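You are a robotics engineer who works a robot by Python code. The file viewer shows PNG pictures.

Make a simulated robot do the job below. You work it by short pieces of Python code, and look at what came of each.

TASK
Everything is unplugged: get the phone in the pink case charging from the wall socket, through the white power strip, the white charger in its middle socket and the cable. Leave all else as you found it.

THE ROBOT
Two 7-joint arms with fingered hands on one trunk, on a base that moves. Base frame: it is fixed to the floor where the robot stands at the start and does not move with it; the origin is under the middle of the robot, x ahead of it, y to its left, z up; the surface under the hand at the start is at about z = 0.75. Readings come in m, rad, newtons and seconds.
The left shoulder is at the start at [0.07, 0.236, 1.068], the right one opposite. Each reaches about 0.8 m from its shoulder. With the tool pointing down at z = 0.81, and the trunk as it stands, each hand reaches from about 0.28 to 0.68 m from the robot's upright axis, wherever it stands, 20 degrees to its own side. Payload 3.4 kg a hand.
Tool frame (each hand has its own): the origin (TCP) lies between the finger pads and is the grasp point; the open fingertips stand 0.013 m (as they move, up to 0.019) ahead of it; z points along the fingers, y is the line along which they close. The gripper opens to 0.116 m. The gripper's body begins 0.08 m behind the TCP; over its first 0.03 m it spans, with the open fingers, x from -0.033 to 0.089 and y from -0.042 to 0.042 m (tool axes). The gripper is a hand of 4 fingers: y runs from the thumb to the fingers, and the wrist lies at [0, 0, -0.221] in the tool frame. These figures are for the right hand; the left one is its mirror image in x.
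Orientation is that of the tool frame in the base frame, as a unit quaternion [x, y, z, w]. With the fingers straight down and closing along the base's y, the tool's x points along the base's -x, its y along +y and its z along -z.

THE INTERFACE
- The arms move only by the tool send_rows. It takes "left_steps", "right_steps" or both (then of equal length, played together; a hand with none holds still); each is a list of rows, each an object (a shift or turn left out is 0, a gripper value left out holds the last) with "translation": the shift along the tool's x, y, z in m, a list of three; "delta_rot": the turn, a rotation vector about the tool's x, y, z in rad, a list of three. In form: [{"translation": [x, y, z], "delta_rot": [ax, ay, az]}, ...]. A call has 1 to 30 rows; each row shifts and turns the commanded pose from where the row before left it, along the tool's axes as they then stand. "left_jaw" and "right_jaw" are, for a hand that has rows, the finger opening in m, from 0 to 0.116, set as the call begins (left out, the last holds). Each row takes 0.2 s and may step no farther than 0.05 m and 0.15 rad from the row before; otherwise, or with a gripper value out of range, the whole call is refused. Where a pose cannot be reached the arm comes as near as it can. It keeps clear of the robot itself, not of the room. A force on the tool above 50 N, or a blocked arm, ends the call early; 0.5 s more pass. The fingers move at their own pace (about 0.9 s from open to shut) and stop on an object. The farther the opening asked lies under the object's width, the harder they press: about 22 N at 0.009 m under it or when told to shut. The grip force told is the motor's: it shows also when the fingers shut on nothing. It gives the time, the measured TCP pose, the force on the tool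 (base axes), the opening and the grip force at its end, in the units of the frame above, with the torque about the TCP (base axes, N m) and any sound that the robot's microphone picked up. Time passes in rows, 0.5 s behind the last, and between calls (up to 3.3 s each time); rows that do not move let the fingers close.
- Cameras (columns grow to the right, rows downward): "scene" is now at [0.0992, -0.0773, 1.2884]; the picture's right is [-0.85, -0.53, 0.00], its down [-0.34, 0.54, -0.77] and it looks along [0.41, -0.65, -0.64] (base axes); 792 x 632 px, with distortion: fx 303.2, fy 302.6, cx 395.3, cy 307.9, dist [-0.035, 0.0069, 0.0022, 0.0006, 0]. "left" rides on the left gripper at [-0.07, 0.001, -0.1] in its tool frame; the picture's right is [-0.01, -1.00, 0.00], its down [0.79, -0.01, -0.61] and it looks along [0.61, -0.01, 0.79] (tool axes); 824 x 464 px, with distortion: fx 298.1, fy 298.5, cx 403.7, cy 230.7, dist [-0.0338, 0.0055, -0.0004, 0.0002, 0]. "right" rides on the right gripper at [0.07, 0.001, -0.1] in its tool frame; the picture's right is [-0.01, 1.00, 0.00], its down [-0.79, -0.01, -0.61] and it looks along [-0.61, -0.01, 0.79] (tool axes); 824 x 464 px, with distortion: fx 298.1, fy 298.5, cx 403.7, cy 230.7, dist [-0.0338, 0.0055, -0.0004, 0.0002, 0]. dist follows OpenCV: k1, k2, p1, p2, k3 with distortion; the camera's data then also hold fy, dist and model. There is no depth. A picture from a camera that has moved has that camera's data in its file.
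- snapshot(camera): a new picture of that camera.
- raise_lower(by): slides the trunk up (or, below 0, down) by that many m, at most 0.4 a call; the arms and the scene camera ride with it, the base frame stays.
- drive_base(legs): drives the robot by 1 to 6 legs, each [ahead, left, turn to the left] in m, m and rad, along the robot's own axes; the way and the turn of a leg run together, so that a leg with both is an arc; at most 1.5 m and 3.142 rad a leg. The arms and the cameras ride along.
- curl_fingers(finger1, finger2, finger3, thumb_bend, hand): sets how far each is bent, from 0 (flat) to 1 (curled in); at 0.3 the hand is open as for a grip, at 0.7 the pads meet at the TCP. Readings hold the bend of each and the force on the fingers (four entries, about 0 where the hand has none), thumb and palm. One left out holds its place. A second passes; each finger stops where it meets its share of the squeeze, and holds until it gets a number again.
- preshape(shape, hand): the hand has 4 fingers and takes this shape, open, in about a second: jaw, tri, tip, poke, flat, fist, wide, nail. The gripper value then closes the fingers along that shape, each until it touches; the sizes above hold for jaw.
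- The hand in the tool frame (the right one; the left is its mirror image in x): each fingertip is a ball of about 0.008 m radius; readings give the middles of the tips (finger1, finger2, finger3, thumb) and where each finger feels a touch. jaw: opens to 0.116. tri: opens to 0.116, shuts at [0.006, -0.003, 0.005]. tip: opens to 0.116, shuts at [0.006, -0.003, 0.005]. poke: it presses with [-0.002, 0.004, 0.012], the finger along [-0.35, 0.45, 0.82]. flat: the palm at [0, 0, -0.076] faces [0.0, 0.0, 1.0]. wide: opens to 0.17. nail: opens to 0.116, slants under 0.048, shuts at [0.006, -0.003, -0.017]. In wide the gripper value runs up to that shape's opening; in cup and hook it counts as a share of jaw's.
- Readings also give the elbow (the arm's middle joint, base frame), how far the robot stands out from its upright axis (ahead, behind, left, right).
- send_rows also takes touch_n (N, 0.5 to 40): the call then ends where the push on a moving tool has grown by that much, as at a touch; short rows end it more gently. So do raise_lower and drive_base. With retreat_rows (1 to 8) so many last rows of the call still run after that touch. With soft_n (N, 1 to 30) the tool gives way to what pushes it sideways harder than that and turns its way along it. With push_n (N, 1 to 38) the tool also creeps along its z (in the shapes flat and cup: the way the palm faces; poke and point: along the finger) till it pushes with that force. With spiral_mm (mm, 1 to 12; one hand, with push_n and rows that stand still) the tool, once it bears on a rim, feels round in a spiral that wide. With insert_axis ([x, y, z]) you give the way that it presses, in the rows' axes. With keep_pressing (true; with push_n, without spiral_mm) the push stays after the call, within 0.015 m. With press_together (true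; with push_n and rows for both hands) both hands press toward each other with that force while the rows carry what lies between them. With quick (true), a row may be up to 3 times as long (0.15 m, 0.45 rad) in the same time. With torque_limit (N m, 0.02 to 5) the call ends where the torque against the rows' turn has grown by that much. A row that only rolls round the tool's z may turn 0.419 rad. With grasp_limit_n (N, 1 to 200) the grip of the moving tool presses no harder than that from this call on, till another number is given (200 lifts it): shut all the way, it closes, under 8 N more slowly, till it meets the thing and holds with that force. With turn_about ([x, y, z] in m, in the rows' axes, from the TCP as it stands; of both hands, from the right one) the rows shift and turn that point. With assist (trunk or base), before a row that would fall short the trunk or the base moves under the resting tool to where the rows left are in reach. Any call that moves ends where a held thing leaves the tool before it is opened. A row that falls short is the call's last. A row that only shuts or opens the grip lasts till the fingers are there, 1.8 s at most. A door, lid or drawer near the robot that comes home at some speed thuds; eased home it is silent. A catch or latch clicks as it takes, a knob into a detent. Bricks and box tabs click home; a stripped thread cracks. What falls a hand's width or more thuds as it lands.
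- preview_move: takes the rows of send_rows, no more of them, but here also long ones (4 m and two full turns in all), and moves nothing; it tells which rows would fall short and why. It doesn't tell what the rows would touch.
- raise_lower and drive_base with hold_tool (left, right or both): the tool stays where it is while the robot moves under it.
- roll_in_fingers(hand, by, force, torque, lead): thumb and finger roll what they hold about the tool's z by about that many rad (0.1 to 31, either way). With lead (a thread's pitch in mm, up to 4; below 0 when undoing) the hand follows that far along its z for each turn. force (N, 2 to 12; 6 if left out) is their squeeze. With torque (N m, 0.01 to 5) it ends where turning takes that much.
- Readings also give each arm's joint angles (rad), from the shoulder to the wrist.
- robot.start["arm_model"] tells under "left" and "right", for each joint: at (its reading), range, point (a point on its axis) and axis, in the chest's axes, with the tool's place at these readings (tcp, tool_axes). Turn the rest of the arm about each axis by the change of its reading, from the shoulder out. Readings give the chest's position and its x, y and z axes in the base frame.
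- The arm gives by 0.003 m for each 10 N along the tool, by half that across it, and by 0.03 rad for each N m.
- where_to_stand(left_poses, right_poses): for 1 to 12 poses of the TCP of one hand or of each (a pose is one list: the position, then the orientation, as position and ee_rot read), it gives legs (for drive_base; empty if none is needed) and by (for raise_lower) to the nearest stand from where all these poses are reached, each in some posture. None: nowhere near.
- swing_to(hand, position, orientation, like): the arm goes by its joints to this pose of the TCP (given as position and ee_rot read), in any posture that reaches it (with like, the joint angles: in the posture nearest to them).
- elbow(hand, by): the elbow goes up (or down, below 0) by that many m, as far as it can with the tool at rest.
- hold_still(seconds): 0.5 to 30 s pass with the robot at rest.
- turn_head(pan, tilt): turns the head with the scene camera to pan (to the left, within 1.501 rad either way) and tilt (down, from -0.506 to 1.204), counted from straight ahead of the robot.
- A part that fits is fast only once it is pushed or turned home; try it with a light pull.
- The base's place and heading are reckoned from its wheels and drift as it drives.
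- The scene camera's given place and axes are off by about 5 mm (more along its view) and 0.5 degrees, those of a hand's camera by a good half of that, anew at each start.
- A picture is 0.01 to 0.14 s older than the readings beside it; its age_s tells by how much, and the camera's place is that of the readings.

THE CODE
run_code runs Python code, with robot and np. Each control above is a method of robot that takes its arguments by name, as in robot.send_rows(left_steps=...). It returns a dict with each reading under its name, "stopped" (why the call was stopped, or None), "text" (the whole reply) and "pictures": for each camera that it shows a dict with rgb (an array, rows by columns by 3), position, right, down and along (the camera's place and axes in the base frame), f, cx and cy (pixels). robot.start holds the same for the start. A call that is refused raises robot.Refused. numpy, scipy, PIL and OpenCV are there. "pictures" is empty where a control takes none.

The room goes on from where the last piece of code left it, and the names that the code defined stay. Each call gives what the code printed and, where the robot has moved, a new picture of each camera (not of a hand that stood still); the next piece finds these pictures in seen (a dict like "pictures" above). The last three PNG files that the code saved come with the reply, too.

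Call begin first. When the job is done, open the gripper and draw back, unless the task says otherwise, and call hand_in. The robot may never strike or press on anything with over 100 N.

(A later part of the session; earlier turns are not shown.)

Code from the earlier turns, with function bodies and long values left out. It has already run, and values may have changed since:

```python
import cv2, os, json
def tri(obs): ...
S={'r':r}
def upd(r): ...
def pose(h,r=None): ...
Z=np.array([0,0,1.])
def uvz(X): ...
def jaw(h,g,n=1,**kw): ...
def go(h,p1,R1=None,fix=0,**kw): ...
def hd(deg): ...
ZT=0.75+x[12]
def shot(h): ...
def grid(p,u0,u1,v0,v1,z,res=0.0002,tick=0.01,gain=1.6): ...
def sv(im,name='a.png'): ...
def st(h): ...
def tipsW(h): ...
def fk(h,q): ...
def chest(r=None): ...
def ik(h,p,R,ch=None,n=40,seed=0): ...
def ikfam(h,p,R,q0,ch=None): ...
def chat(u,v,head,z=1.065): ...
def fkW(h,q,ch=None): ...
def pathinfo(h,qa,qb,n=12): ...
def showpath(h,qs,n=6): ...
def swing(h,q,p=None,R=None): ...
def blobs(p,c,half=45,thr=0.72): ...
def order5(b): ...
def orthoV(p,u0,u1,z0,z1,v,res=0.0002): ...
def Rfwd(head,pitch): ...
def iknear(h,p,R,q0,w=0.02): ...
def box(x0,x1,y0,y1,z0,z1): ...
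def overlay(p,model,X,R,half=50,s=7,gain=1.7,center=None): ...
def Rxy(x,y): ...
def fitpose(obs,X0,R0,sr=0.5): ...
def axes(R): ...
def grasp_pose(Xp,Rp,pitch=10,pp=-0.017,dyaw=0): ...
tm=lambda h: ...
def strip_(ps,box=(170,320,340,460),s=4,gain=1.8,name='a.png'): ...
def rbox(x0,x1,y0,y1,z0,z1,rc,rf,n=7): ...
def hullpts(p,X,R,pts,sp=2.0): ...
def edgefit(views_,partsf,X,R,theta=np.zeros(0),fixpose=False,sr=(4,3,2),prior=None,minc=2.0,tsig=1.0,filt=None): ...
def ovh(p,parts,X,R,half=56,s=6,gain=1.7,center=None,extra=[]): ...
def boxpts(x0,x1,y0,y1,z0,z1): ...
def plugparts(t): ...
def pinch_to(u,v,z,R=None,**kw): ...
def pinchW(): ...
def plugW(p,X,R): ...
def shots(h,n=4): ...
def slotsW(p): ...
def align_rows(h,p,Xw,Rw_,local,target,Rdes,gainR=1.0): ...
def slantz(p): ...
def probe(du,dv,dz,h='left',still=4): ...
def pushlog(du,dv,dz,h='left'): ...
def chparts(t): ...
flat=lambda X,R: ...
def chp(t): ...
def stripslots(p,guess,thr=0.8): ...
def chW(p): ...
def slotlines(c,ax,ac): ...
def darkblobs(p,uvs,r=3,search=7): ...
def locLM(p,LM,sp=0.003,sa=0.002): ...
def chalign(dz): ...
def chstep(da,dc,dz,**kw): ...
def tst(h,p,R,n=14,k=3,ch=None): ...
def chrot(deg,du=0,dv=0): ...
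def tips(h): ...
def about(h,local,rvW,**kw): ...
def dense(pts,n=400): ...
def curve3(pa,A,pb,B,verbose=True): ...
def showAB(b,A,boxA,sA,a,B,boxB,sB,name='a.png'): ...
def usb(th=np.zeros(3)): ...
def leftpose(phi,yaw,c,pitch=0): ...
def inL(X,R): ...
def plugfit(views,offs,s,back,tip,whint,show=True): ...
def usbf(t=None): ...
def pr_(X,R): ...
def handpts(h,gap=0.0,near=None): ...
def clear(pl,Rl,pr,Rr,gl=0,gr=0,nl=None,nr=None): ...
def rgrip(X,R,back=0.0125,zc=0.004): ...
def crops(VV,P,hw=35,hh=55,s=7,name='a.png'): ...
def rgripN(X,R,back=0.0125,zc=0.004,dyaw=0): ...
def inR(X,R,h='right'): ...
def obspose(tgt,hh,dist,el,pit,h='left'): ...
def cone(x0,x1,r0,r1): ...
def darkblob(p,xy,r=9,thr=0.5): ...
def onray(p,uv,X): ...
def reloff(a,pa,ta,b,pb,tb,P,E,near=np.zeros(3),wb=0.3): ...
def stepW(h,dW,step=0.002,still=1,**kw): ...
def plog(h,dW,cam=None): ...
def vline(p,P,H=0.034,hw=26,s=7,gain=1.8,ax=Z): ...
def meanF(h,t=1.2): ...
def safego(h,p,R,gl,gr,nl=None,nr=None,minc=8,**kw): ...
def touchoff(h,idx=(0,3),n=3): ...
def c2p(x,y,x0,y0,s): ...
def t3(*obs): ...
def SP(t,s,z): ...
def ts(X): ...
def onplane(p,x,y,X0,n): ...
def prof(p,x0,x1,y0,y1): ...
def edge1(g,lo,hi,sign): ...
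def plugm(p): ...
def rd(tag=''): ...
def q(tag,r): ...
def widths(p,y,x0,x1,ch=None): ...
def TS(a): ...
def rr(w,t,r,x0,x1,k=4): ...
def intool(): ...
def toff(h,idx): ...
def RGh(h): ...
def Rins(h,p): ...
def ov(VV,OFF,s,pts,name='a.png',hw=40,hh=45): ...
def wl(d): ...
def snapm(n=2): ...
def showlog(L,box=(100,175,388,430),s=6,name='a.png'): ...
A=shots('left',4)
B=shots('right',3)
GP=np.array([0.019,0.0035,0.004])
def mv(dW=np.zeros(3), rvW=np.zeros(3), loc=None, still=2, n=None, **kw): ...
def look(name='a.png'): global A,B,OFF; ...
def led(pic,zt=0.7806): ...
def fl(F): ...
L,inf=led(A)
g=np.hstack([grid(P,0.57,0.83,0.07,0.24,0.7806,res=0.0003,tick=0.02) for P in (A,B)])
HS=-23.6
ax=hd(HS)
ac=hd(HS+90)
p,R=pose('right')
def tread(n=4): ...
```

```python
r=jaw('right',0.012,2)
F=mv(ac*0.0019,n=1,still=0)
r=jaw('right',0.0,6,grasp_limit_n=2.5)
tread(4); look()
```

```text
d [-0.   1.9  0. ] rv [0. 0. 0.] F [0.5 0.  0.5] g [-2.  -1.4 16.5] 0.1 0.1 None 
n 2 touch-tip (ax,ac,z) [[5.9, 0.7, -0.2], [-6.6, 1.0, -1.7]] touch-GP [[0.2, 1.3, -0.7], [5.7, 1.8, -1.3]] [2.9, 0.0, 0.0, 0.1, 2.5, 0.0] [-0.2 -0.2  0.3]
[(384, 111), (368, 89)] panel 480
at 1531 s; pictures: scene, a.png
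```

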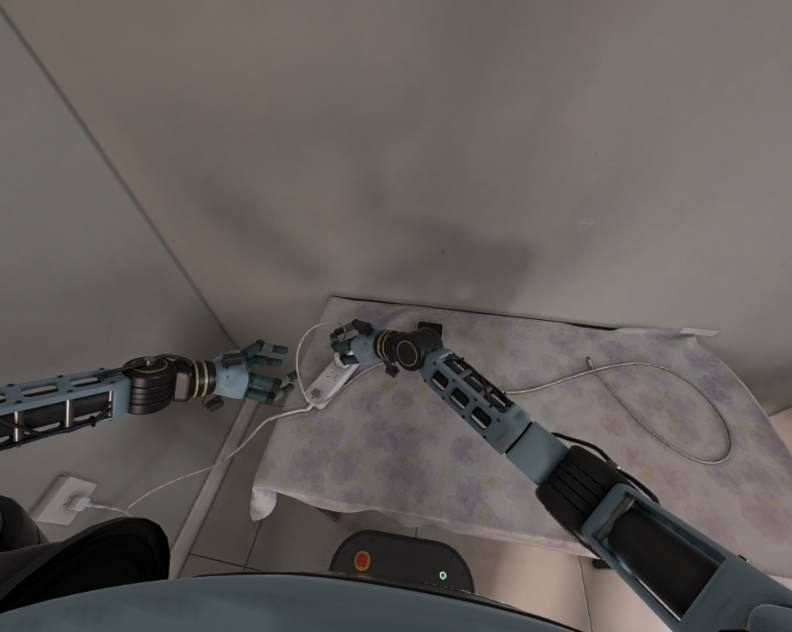

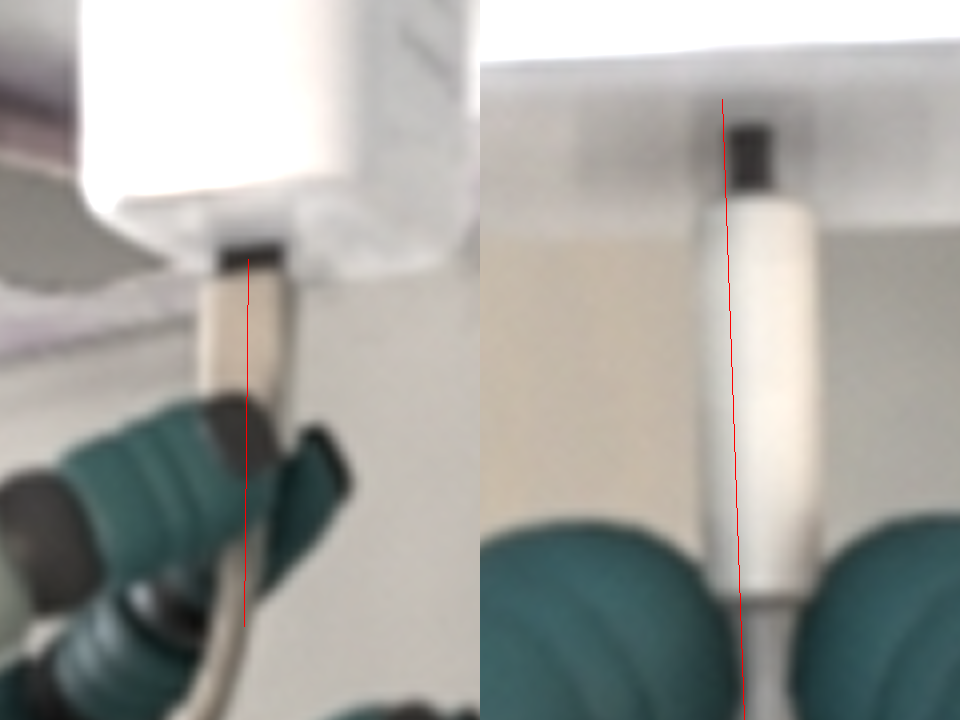

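```python
r=jaw('right',0.012,2)
F=mv(ac*0.0011-Z*0.0007,n=1,still=0)
r=jaw('right',0.0,6,grasp_limit_n=2.5)
def tread(n=4):
    T=[];C=[]
    for i in range(n):
        r=upd(robot.send_rows(right_steps=[{}]))
        t=r.get('right_touch')
        if t and t[0] is not None and t[3] is not None:
            T.append([t[0],t[3]]); ft=r['right_fingertips']; C.append([ft[0],ft[3]])
    if not T: print('no touch',r['right_finger forces']); return
    T=np.mean(T,0);C=np.mean(C,0); p,R=pose('right'); M=np.array([ax,ac,Z]); f=lambda X: np.round(R.apply(X)@M.T*1000,1).tolist()
    print('touch-tip',f(T-C),'touch-GP',f(T-GP),r['right_finger forces'],fl(uvz(r.get('right_mean force',r['right_force']))))
tread(4); look()
```

```text
d [ 0.   1.1 -0.7] rv [0. 0. 0.] F [-0.8  0.2 -0.5] g [-3.1 -0.4 15.7] 0.0 0.0 None 
touch-tip [[5.4, 0.2, -0.5], [-6.8, -0.4, -1.9]] touch-GP [[0.1, 0.6, -0.6], [5.4, 0.4, -1.6]] [3.2, 0.0, 0.0, 0.0, 2.8, 0.0] [ 0.1 -0.2  0.3]
[(384, 111), (368, 91)] panel 480
at 1536 s; pictures: scene, a.png
```

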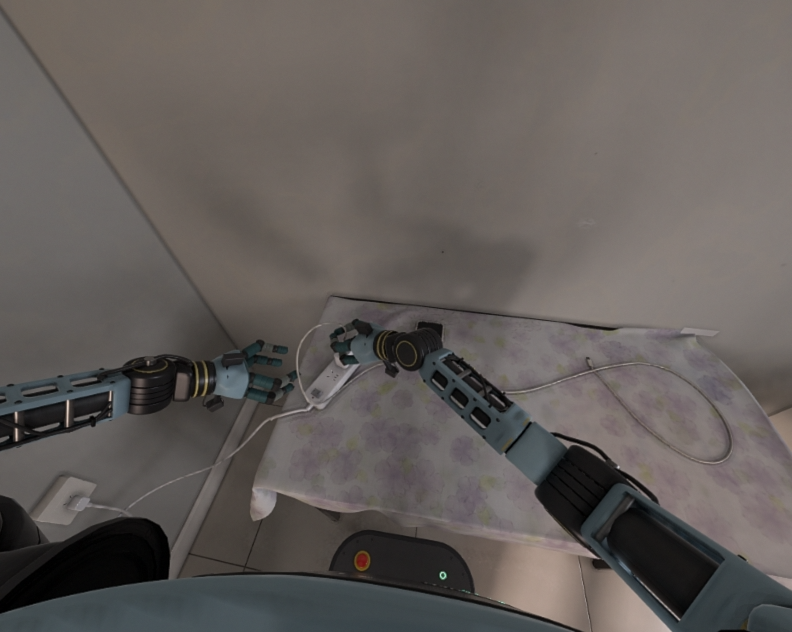

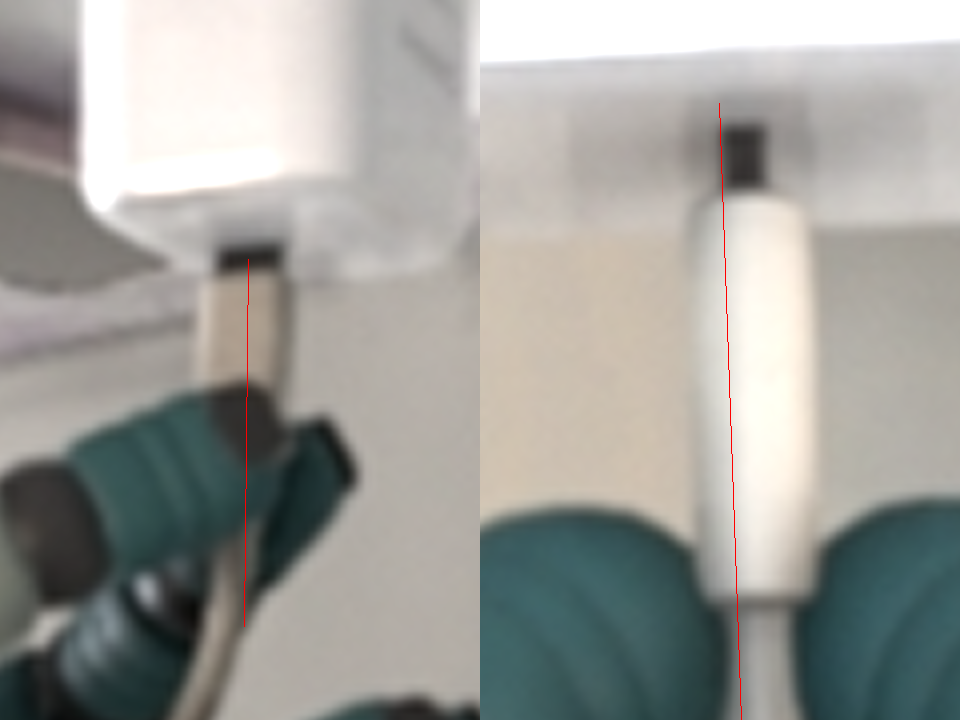

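```python
r=jaw('right',0.012,2)
F=mv(Z*0.0011,n=1,still=0)
r=jaw('right',0.0,5,grasp_limit_n=3)
tread(2)
LOG=[]; snapm(1)
r=jaw('right',0.0,2,grasp_limit_n=200); tread(1); snapm(1)
F=mv(-Z*0.006-ac*0.0003,n=2,still=0); snapm(1)
showlog(LOG,box=(90,200,383,425),s=5,name='b.png'); tread(1); look()
```

```text
d [0.  0.  1.1] rv [0. 0. 0.] F [-0.6  0.6  0.1] g [-3.2 -0.7 17. ] 0.1 0.1 None 
touch-tip [[5.2, -0.9, -0.6], [-6.2, 0.5, 0.1]] touch-GP [[0.3, 0.6, -0.7], [5.5, 1.2, -0.3]] [4.5, 0.0, 0.1, 0.1, 3.5, 0.0] [-0.6 -0.5 -0.4]
touch-tip [[5.0, 0.2, -1.1], [-4.4, -0.2, -0.0]] touch-GP [[0.3, 0.4, -1.2], [5.9, 0.5, -0.0]] [21.2, 0.0, 0.1, 0.1, 19.3, 0.1] [-0.2  0.5  1.2]
d [ 0.  -0.3 -6. ] rv [0. 0. 0.] F [-0.5  0.2 11. ] g [-3.   0.9 15.7] 25.0 22.0 None 
touch-tip [[5.0, -0.5, 0.1], [-4.5, 0.1, -0.7]] touch-GP [[0.3, -0.3, 0.1], [5.6, 0.4, -0.5]] [25.5, 0.1, 0.0, 0.1, 21.9, 0.1] [-1.   0.7 11.5]
[(383, 110), (367, 94)] panel 480
at 1543 s; pictures: scene, b.png, a.png
```

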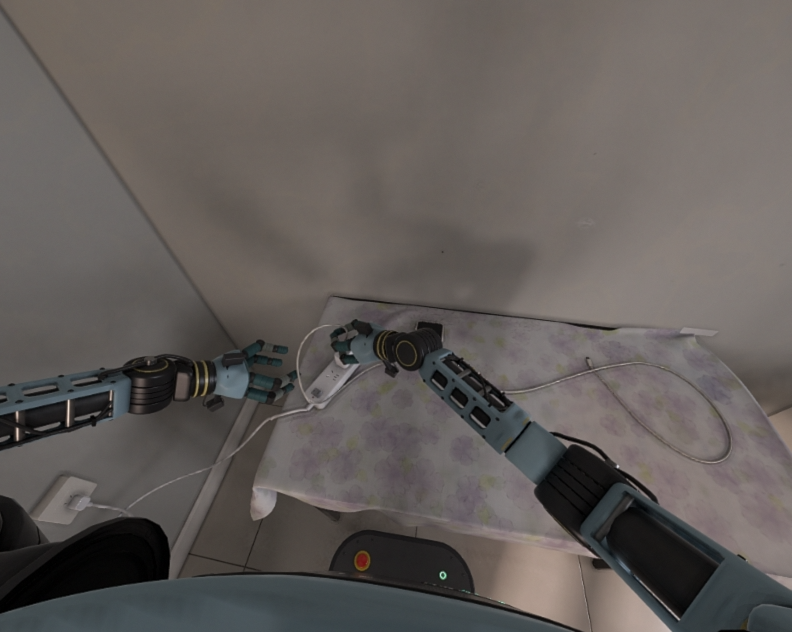

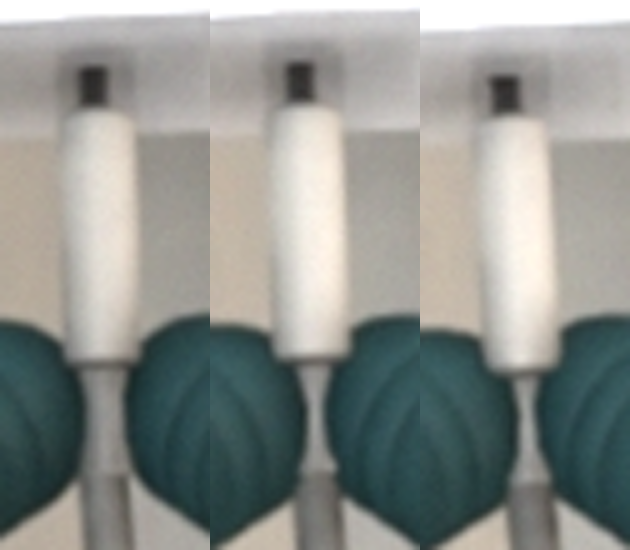

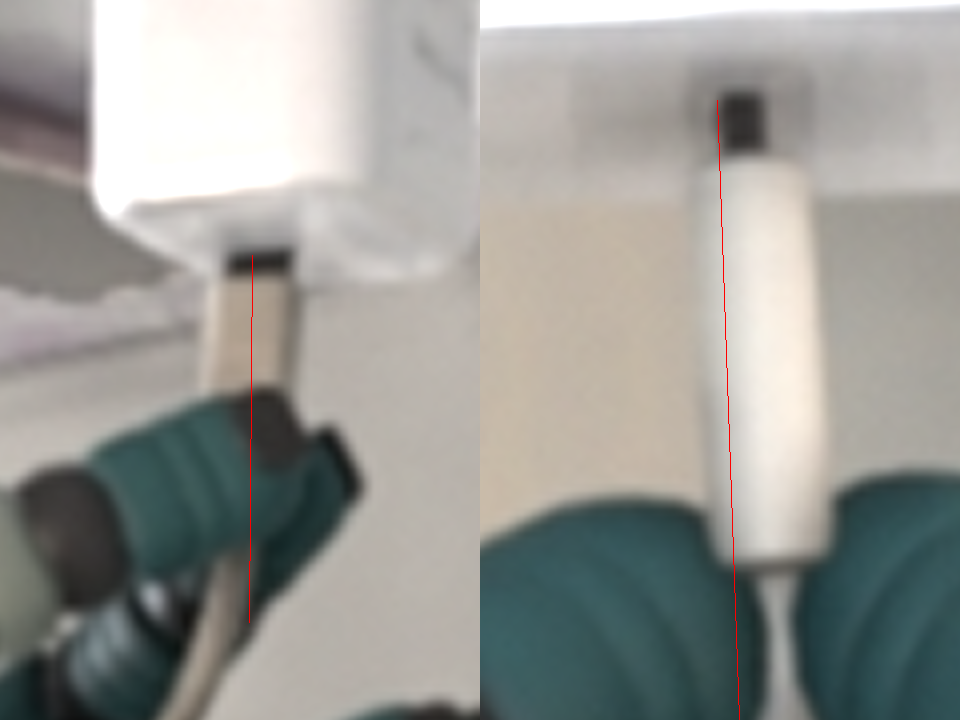

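```python
LOG=[]; Fp=11
for i in range(5):
    F=mv(-Z*0.003+ax*(-0.0001),n=1,still=0); snapm(1)
    if S['r'].get('heard') or F[2]<Fp+1 or F[2]>30 or abs(F[1])>5 or abs(F[0])>5: break
    Fp=F[2]
print(S['r']['text'][-600:])
Fz=F[2]
F=mv(Z*max(0.0,(Fz-5)/1.7)*0.001,n=2,still=1); snapm(1)
showlog(LOG,box=(90,200,383,425),s=5,name='b.png'); look()
```

```text
d [-0.1 -0.  -3. ] rv [0. 0. 0.] F [-1.4  1.2 15.3] g [-3.   0.7 15.2] 26.9 22.9 None 
d [-0.1 -0.  -3. ] rv [0. 0. 0.] F [-1.7  0.5 19.8] g [-3.6  0.2 14.9] 28.8 24.3 None 
d [-0.1 -0.  -3. ] rv [0. 0. 0.] F [-2.1 -0.3 20.3] g [-3.7  0.6 12.1] 28.5 24.8 None snap
63, 0.0035]]
right_touch: [[0.02, 0.0031, 0.0053], -, -, [0.0191, -0.0015, 0.0037]]
right_joint angles: [0.562, -0.017, -0.949, 1.19, 0.951, -0.585, -2.14]
right_elbow: [0.3504, -0.3596, 1.0002]
right joints allow a turn about the tool's z of: [0.873, -4.538]
trunk travel left (down, up): [-0.73, 0.21]
robot x, y, heading: [0.1847, -0.1007, -0.262]
stands out: [0.547, 0.263, 0.574, 0.299]
chest position: [0.1825, -0.0993, 1.2231]
chest axes: [[0.966, -0.2584, 0.0008], [0.2584, 0.966, -0.0011], [-0.0004, 0.0013, 1.0]]
head pan, tilt: [0.15, 0.85]
heard: snap
stops so far: 1, the hardest at 53 N
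d [0. 0. 9.] rv [0. 0. 0.] F [-1.4  1.4  4.3] g [-3.6 -0.1 14.1] 24.4 21.2 None 
[(383, 111), (369, 97)] panel 480
at 1546 s; pictures: scene, right, b.png, a.png
```

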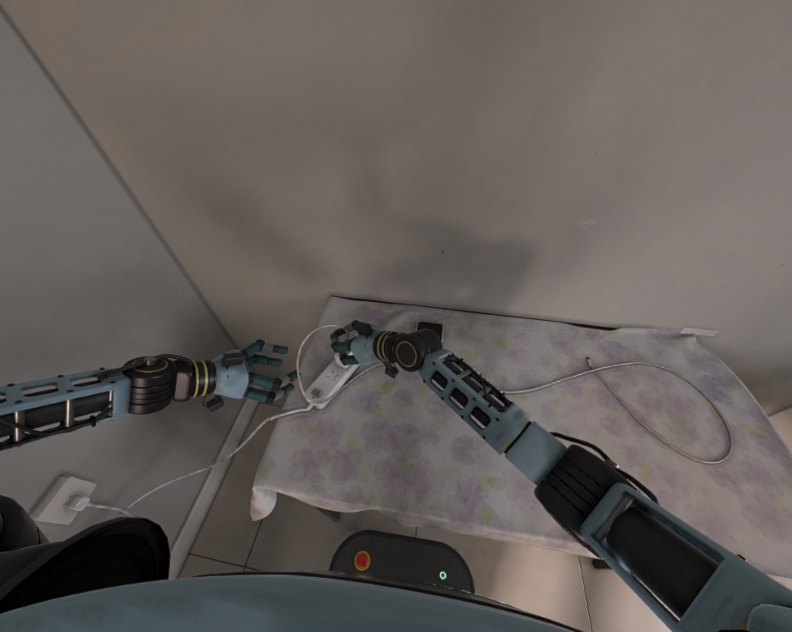

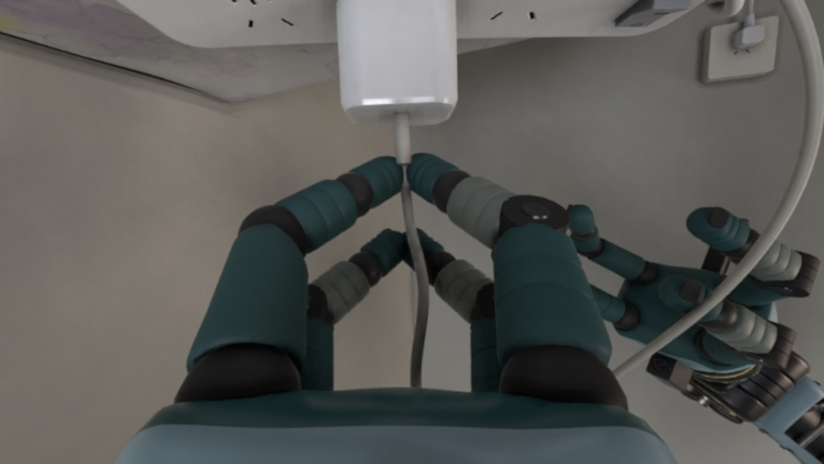

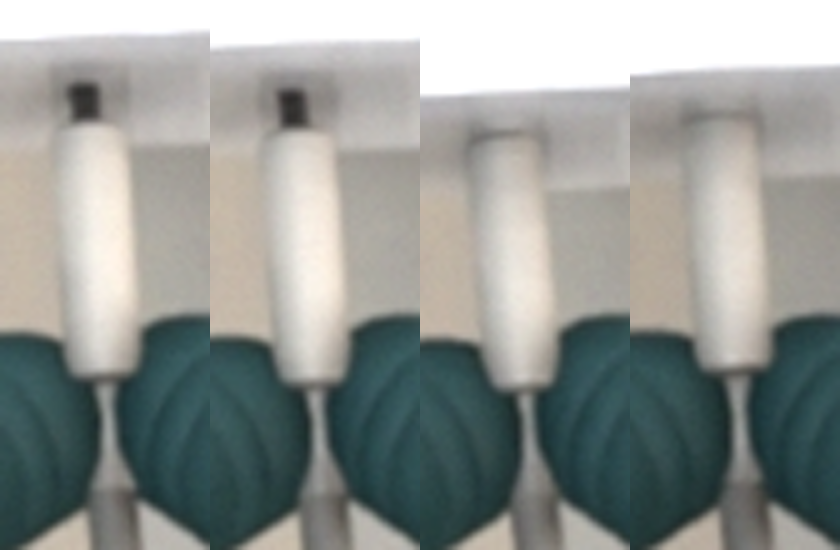

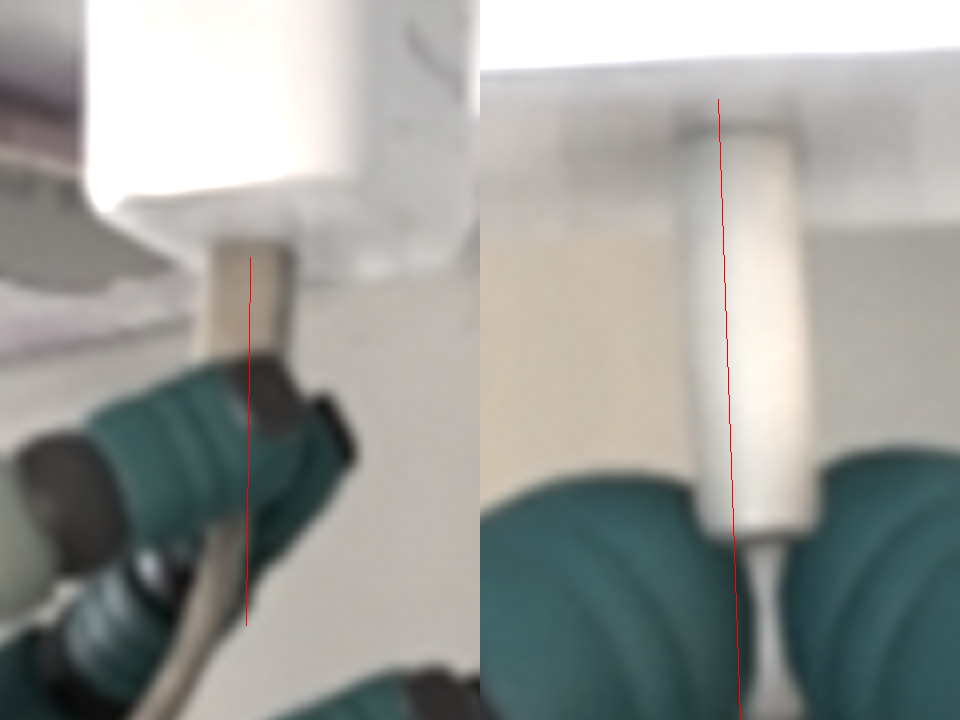

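```python
F=mv(Z*0.002,n=1,still=0)
r=jaw('right',0.04,3)
F=mv(-ac*0.035+Z*0.003,n=5,still=0,touch_n=4)
F=mv(-ac*0.035+Z*0.015,n=5,still=1,touch_n=4)
A=shots('left',2); sv(np.clip(A['rgb']*1.3,0,255).astype(np.uint8),'a.png')
```

```text
d [0. 0. 2.] rv [0. 0. 0.] F [-0.5  0.8 -0.3] g [-3.7 -0.1 14.5] 20.0 18.2 None 
d [ -0. -35.   3.] rv [0. 0. 0.] F [-0.2  0.5  0.3] g [ -2.8 -35.   15.3] 0.0 0.0 None 
d [ -0. -35.  15.] rv [0. 0. 0.] F [-0.4 -0.3 -0.8] g [ -3.3 -70.1  32.5] 0.0 0.1 None
at 1553 s; pictures: scene, right, a.png
```

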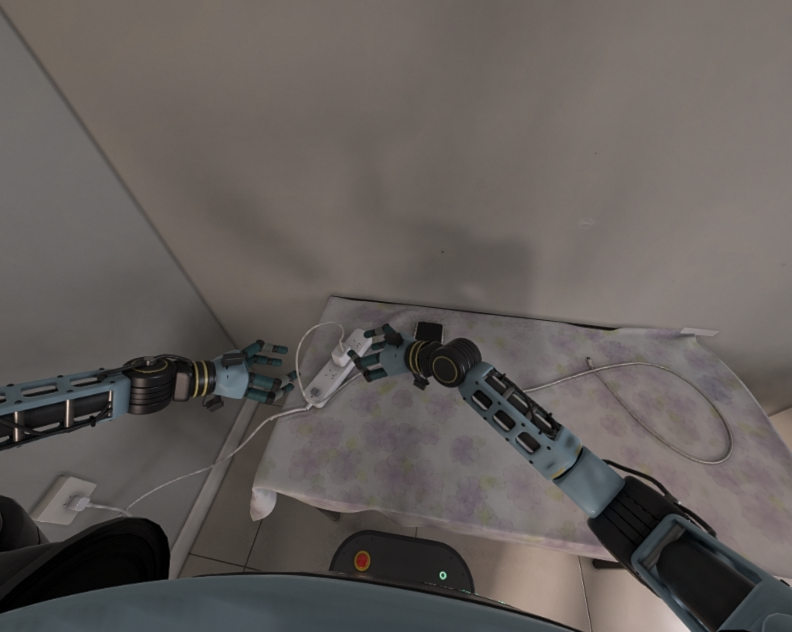

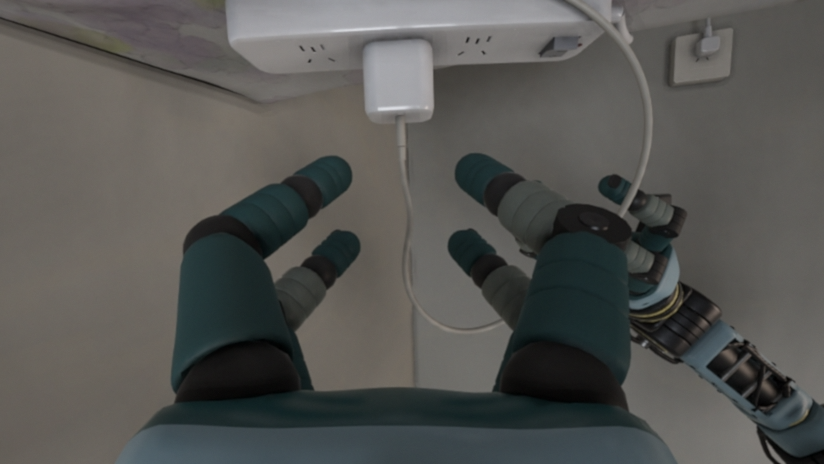

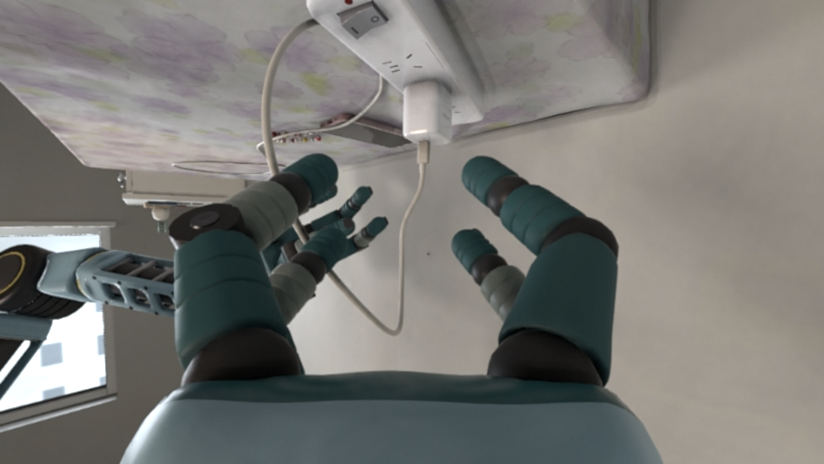

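```python
A0=shots('left',2); B0=shots('right',2)
r=upd(robot.hold_still(seconds=4))
A=shots('left',2); B=shots('right',2)
g=np.hstack([grid(P,0.57,0.83,0.07,0.24,0.7806,res=0.0004,tick=0.02) for P in (B0,B,A)]); sv(g,'b.png')
print(np.abs(B['rgb'][:130,220:640]-B0['rgb'][:130,220:640]).mean())
SC=shots('scene',3); g=grid(SC,0.40,0.98,-0.75,0.32,ZT,res=0.0008,tick=0.1); sv(g,'a.png')
```

```text
11.142668
at 1557 s; pictures: scene, b.png, a.png
```

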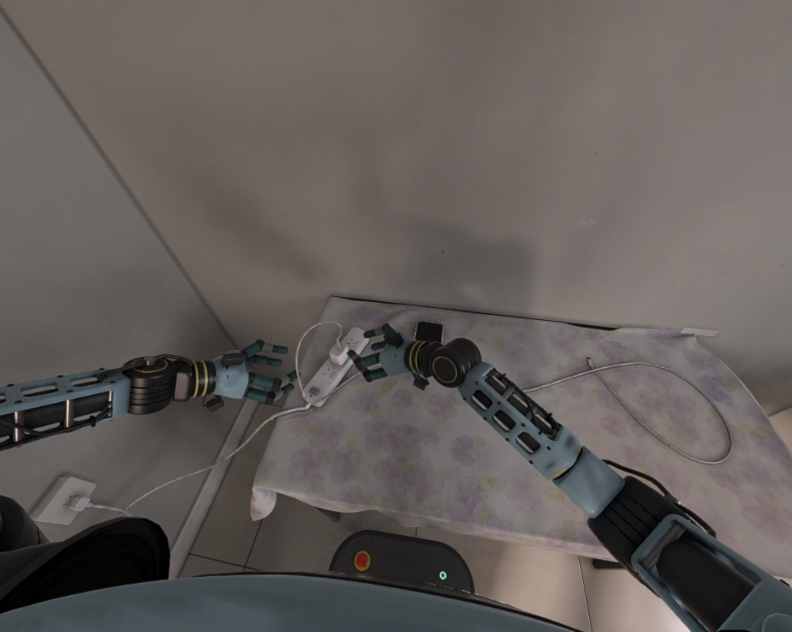

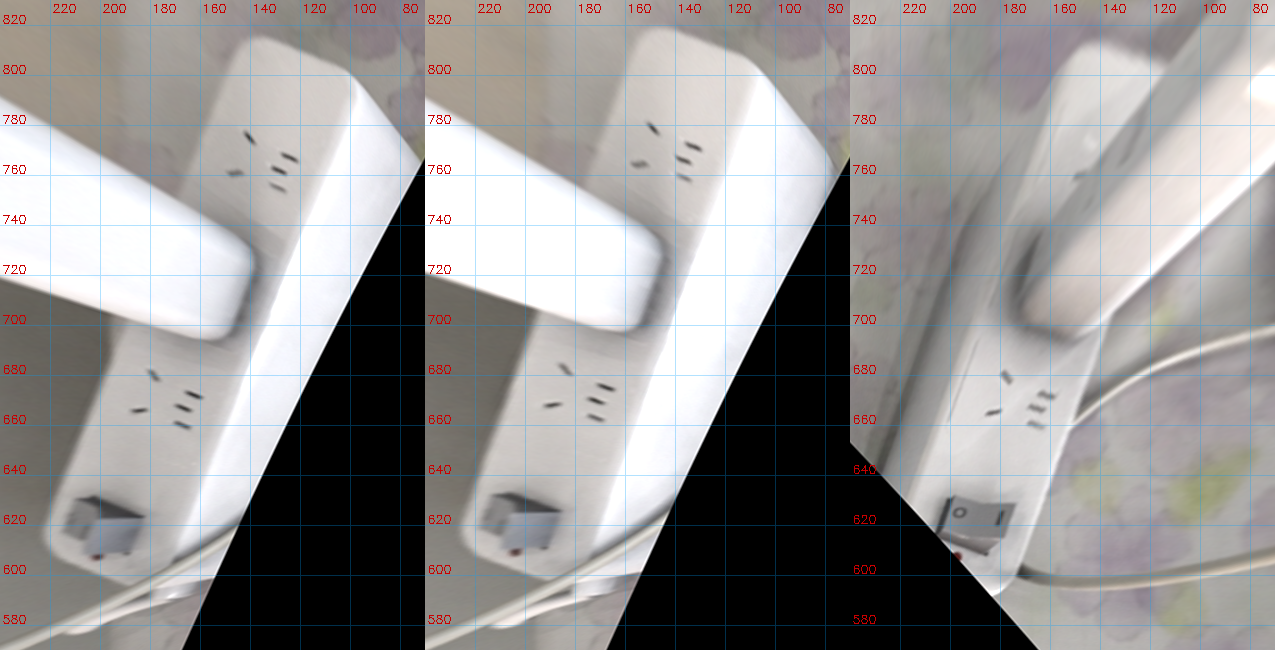

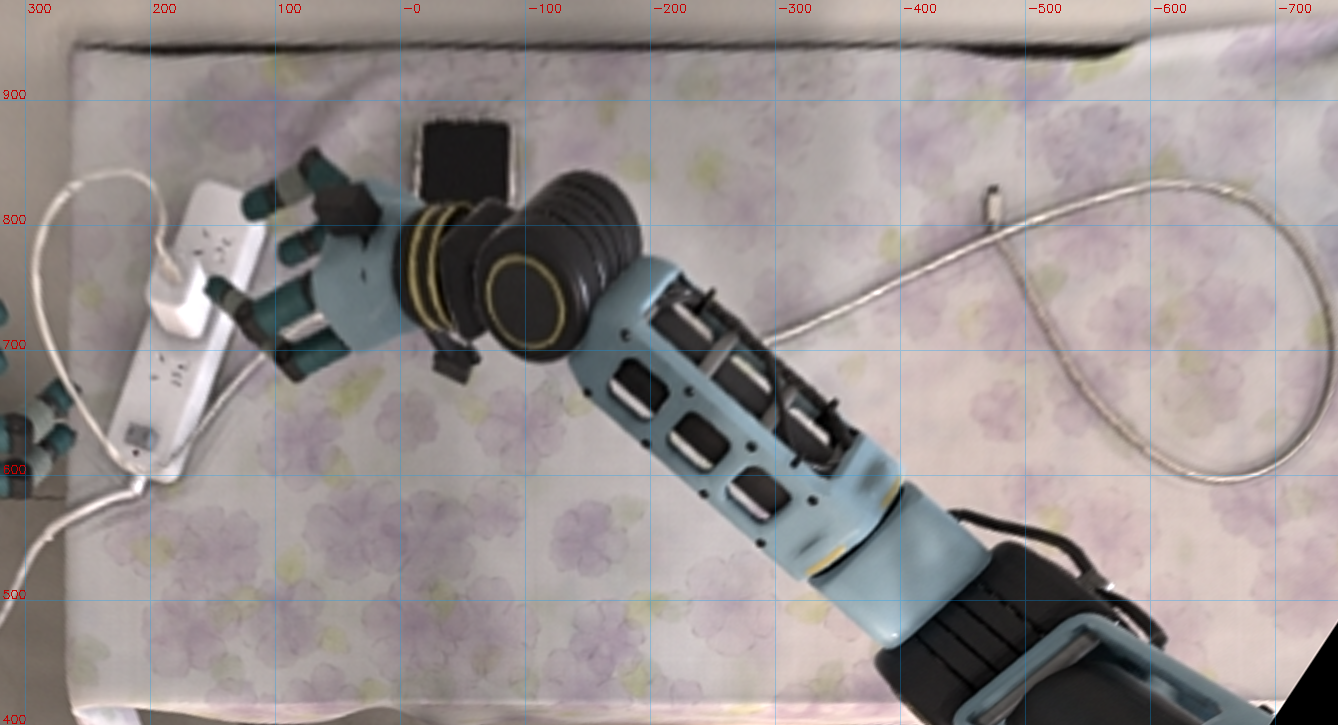

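```python
def track(P0,P1,x,y,w=14,sr=10):
    g0=cv2.cvtColor(P0['rgb'].astype(np.float32),cv2.COLOR_RGB2GRAY); g1=cv2.cvtColor(P1['rgb'].astype(np.float32),cv2.COLOR_RGB2GRAY)
    t=g0[max(0,y-w):y+w,x-w:x+w]; ya=max(0,y-w-sr); s_=g1[ya:y+w+sr,x-w-sr:x+w+sr]
    t=cv2.resize(t,None,fx=6,fy=6,interpolation=cv2.INTER_CUBIC); s_=cv2.resize(s_,None,fx=6,fy=6,interpolation=cv2.INTER_CUBIC)
    m=cv2.matchTemplate(s_,t,cv2.TM_CCOEFF_NORMED); j,i=np.unravel_index(m.argmax(),m.shape)
    return np.round([i/6-sr,j/6+ya-max(0,y-w)],1).tolist()
LA=[shot('left')]; LB=[shot('right')]
for i in range(4):
    r=upd(robot.hold_still(seconds=0.5)); LA.append(shot('left')); LB.append(shot('right'))
    print(r.get('time'),r.get('heard'),'L sock',track(LA[0],LA[-1],400,66),'L chg',track(LA[0],LA[-1],430,140),'L cloth',track(LA[0],LA[-1],318,80),'R s1',track(LB[0],LB[-1],318,58),'R s2',track(LB[0],LB[-1],475,50),'R plug',track(LB[0],LB[-1],402,125))
sv(np.vstack([cv2.resize(np.clip(LB[-1]['rgb'][0:200,200:680]*1.6,0,255).astype(np.uint8),None,fx=2.5,fy=2.5,interpolation=cv2.INTER_CUBIC),cv2.resize(np.clip(LA[-1]['rgb'][0:200,170:650]*1.6,0,255).astype(np.uint8),None,fx=2.5,fy=2.5,interpolation=cv2.INTER_CUBIC)]))
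```

```text
None None L sock [0.8, -0.2] L chg [1.0, -0.2] L cloth [0.0, 0.0] R s1 [0.5, 0.8] R s2 [-0.3, 0.3] R plug [0.0, 0.3]
None None L sock [1.7, -0.3] L chg [2.2, -0.3] L cloth [0.0, 0.0] R s1 [1.0, 1.7] R s2 [-0.7, 0.8] R plug [0.0, 0.8]
None None L sock [2.8, -0.5] L chg [3.5, -0.5] L cloth [0.0, 0.0] R s1 [1.7, 2.7] R s2 [-1.0, 1.5] R plug [0.0, 1.3]
None None L sock [4.0, -0.7] L chg [4.8, -0.7] L cloth [0.0, 0.0] R s1 [2.3, 3.7] R s2 [-1.3, 2.0] R plug [0.0, 1.7]
at 1559 s; pictures: scene, a.png
```

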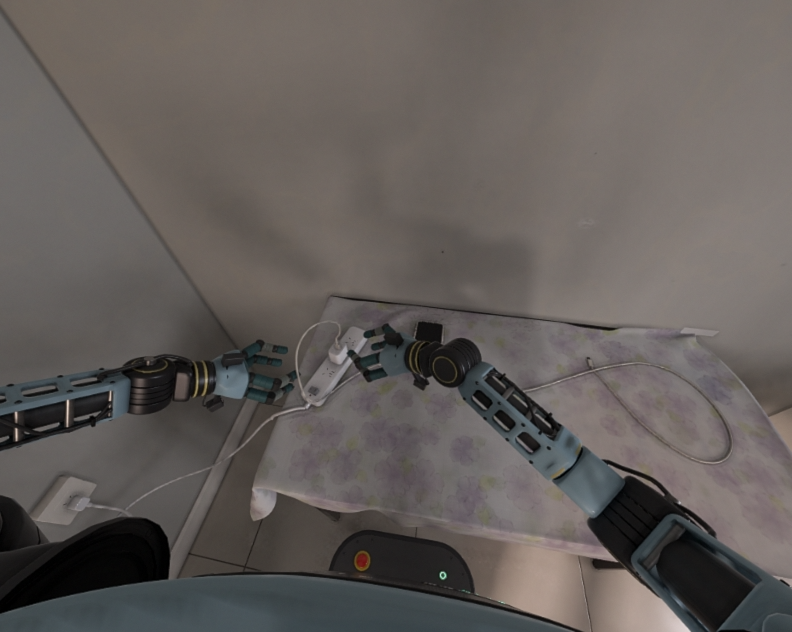

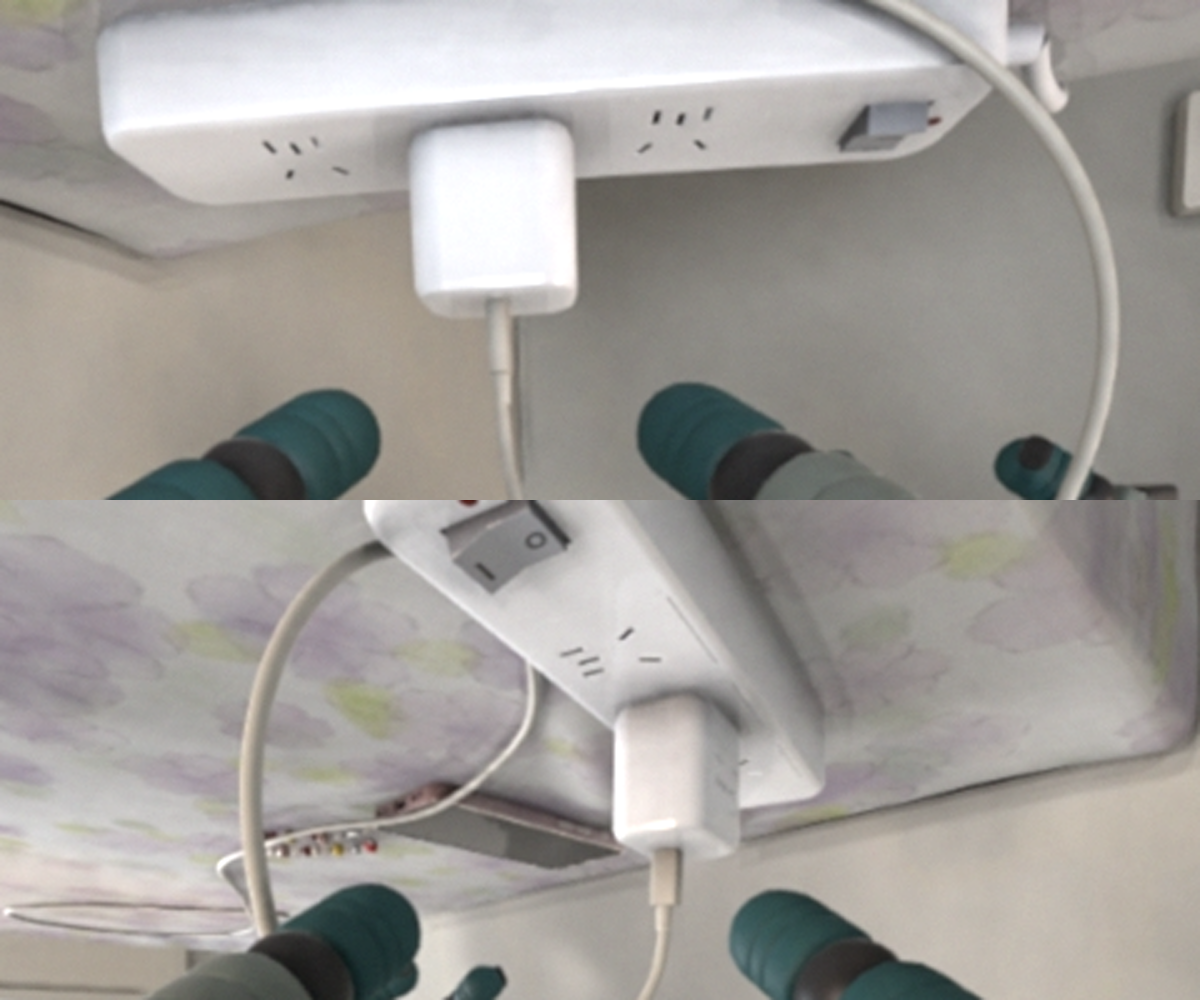

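```python
A=LA[-1]; B=LB[-1]
Pc=t3((A,665,350,170,0,2.5),(B,499,298,200,0,2.5))
s1=onplane(B,*c2p(295,148,200,0,2.5),np.array([0,0,0.7806]),Z); s2=onplane(B,*c2p(681,119,200,0,2.5),np.array([0,0,0.7806]),Z)
d=uvz(s1-s2); HS=np.degrees(np.arctan2(d[1],d[0])); print('heading',HS,uvz(s1),uvz(s2))
HS=HS+1; ax=hd(HS); ac=hd(HS+90)
R1=Rins(HS+90,30); NPc=np.array([0.019,0,0.0045])
tg=np.array([Pc[0],Pc[1],0.806])+ac*0.004
p1=tg-R1.apply(NPc)
print(uvz(p1),uvz(pose('right')[0]),clear(*(pose('left')+(p1,R1)),gl=0.05,gr=0.07))
r=go('right',p1-ac*0.025+Z*0.012,R1,step=0.02,jaw=0.07)
r=go('right',p1,R1,step=0.012)
A=shot('left'); B=shot('right'); sv(np.clip(A['rgb']*1.3,0,255).astype(np.uint8),'a.png')
Pc2=tri([(A,)+tuple(np.array([436,140])+track(LA[-1],A,436,150,w=10,sr=14)),])[0] if False else None
print(tipsW('right'))
```

```text
[715.6 155.7 823.3] [[np.float64(0.2), np.float64(0.6)], [np.float64(0.2), np.float64(-0.8)]]
heading -18.724280603012897 [0.7682 0.1415 0.7806] [0.6711 0.1744 0.7806]
[0.7185 0.1648 0.8247] [0.6824 0.0812 0.8823] (58, [19.0, 33.0, 5.0], [-19.0, 61.0, -42.0])
right at [0.7103 0.1413 0.8361] err mm [-0.6  0.3 -0.6] ang [ 0.001 -0.004 -0.   ] F [0.1, 0.4, -0.3] stop None
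right at [0.719  0.1639 0.8244] err mm [ 0.5 -1.  -0.3] ang [ 0.001 -0.003  0.002] F [0.2, 0.1, 0.2] stop None
[[677.1 172.5 805.8]
 [682.1 189.2 839.1]
 [763.9 163.4 838.6]
 [758.1 146.7 806. ]]
at 1562 s; pictures: scene, right, a.png
```

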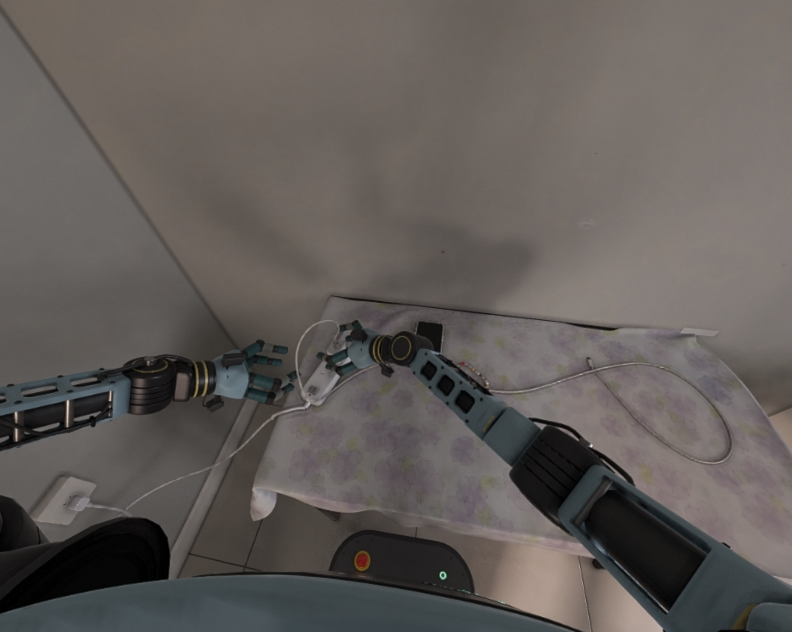

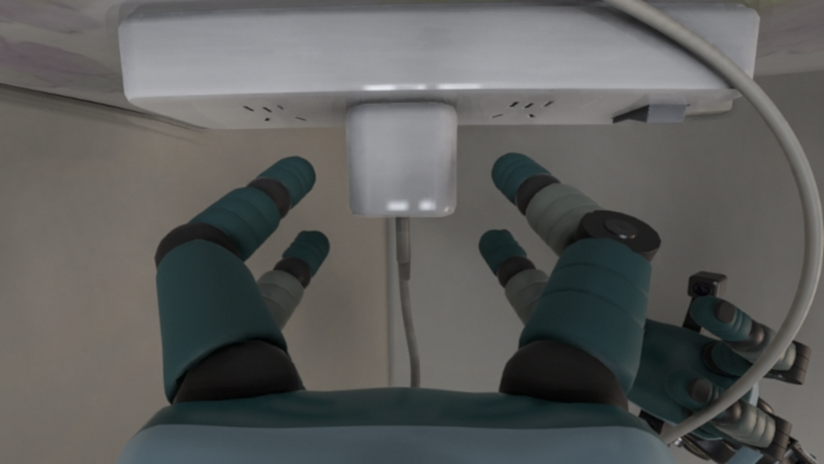

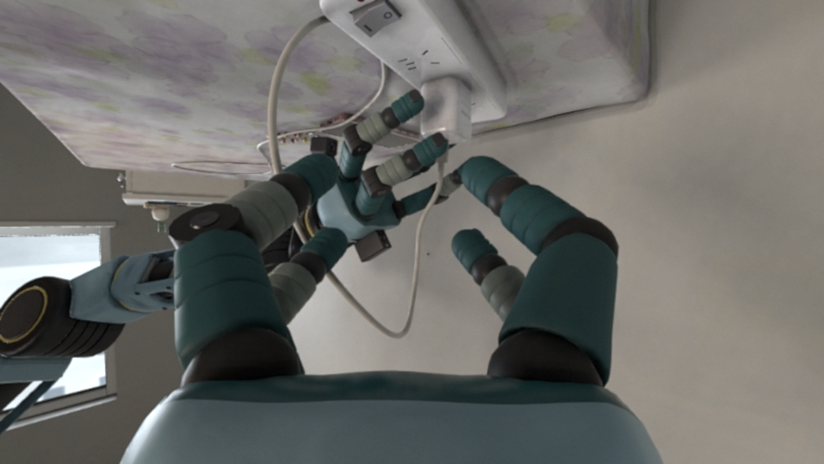

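```python
p,R=pose('right'); G0=p+R.apply(GP)
F=mv(ac*0.007,n=2,still=0,right_jaw=0.052)
r=jaw('right',0.02,3,grasp_limit_n=200); st('right')
F=mv(Z*0.004,n=2,still=2)
F=mv(Z*0.004,n=2,still=2)
A=shot('left'); sv(np.clip(A['rgb']*1.3,0,255).astype(np.uint8),'a.png'); st('right')
```

```text
d [0. 7. 0.] rv [0. 0. 0.] F [-0.2  0.7 -0.4] g [1.4 7.7 0. ] 0.1 0.0 None 
right uvz=[722.7 170.9 824.1] F=[0.5 0.  0.2] T=[-0.02  0.07  0.  ] gap=0.0303 gf=22.5 ff=[23.8, 0.0, 0.1, 0.0, 24.0, 0.1] stop=None
     right_touch : [[0.0191, 0.0227, 0.0045], None, None, [0.0179, -0.0211, 0.0041]]
     stops so far : 1, the hardest at 53 N
d [0. 0. 4.] rv [0. 0. 0.] F [-0.  -0.1 -2.8] g [1.6 8.5 3.4] 23.8 23.6 None 
d [0. 0. 4.] rv [0. 0. 0.] F [-0.   0.  -3.5] g [0.4 7.1 8.2] 23.8 23.7 None 
right uvz=[721.7 170.6 832.6] F=[-0.   0.1 -3.5] T=[-0.02 -0.09 -0.03] gap=0.0303 gf=22.4 ff=[23.8, 0.0, 0.1, 0.1, 23.7, 0.1] stop=None
     right_touch : [[0.0184, 0.0218, 0.0049], None, None, [0.0189, -0.0212, 0.0034]]
     stops so far : 1, the hardest at 53 N
at 1567 s; pictures: scene, right, a.png
```

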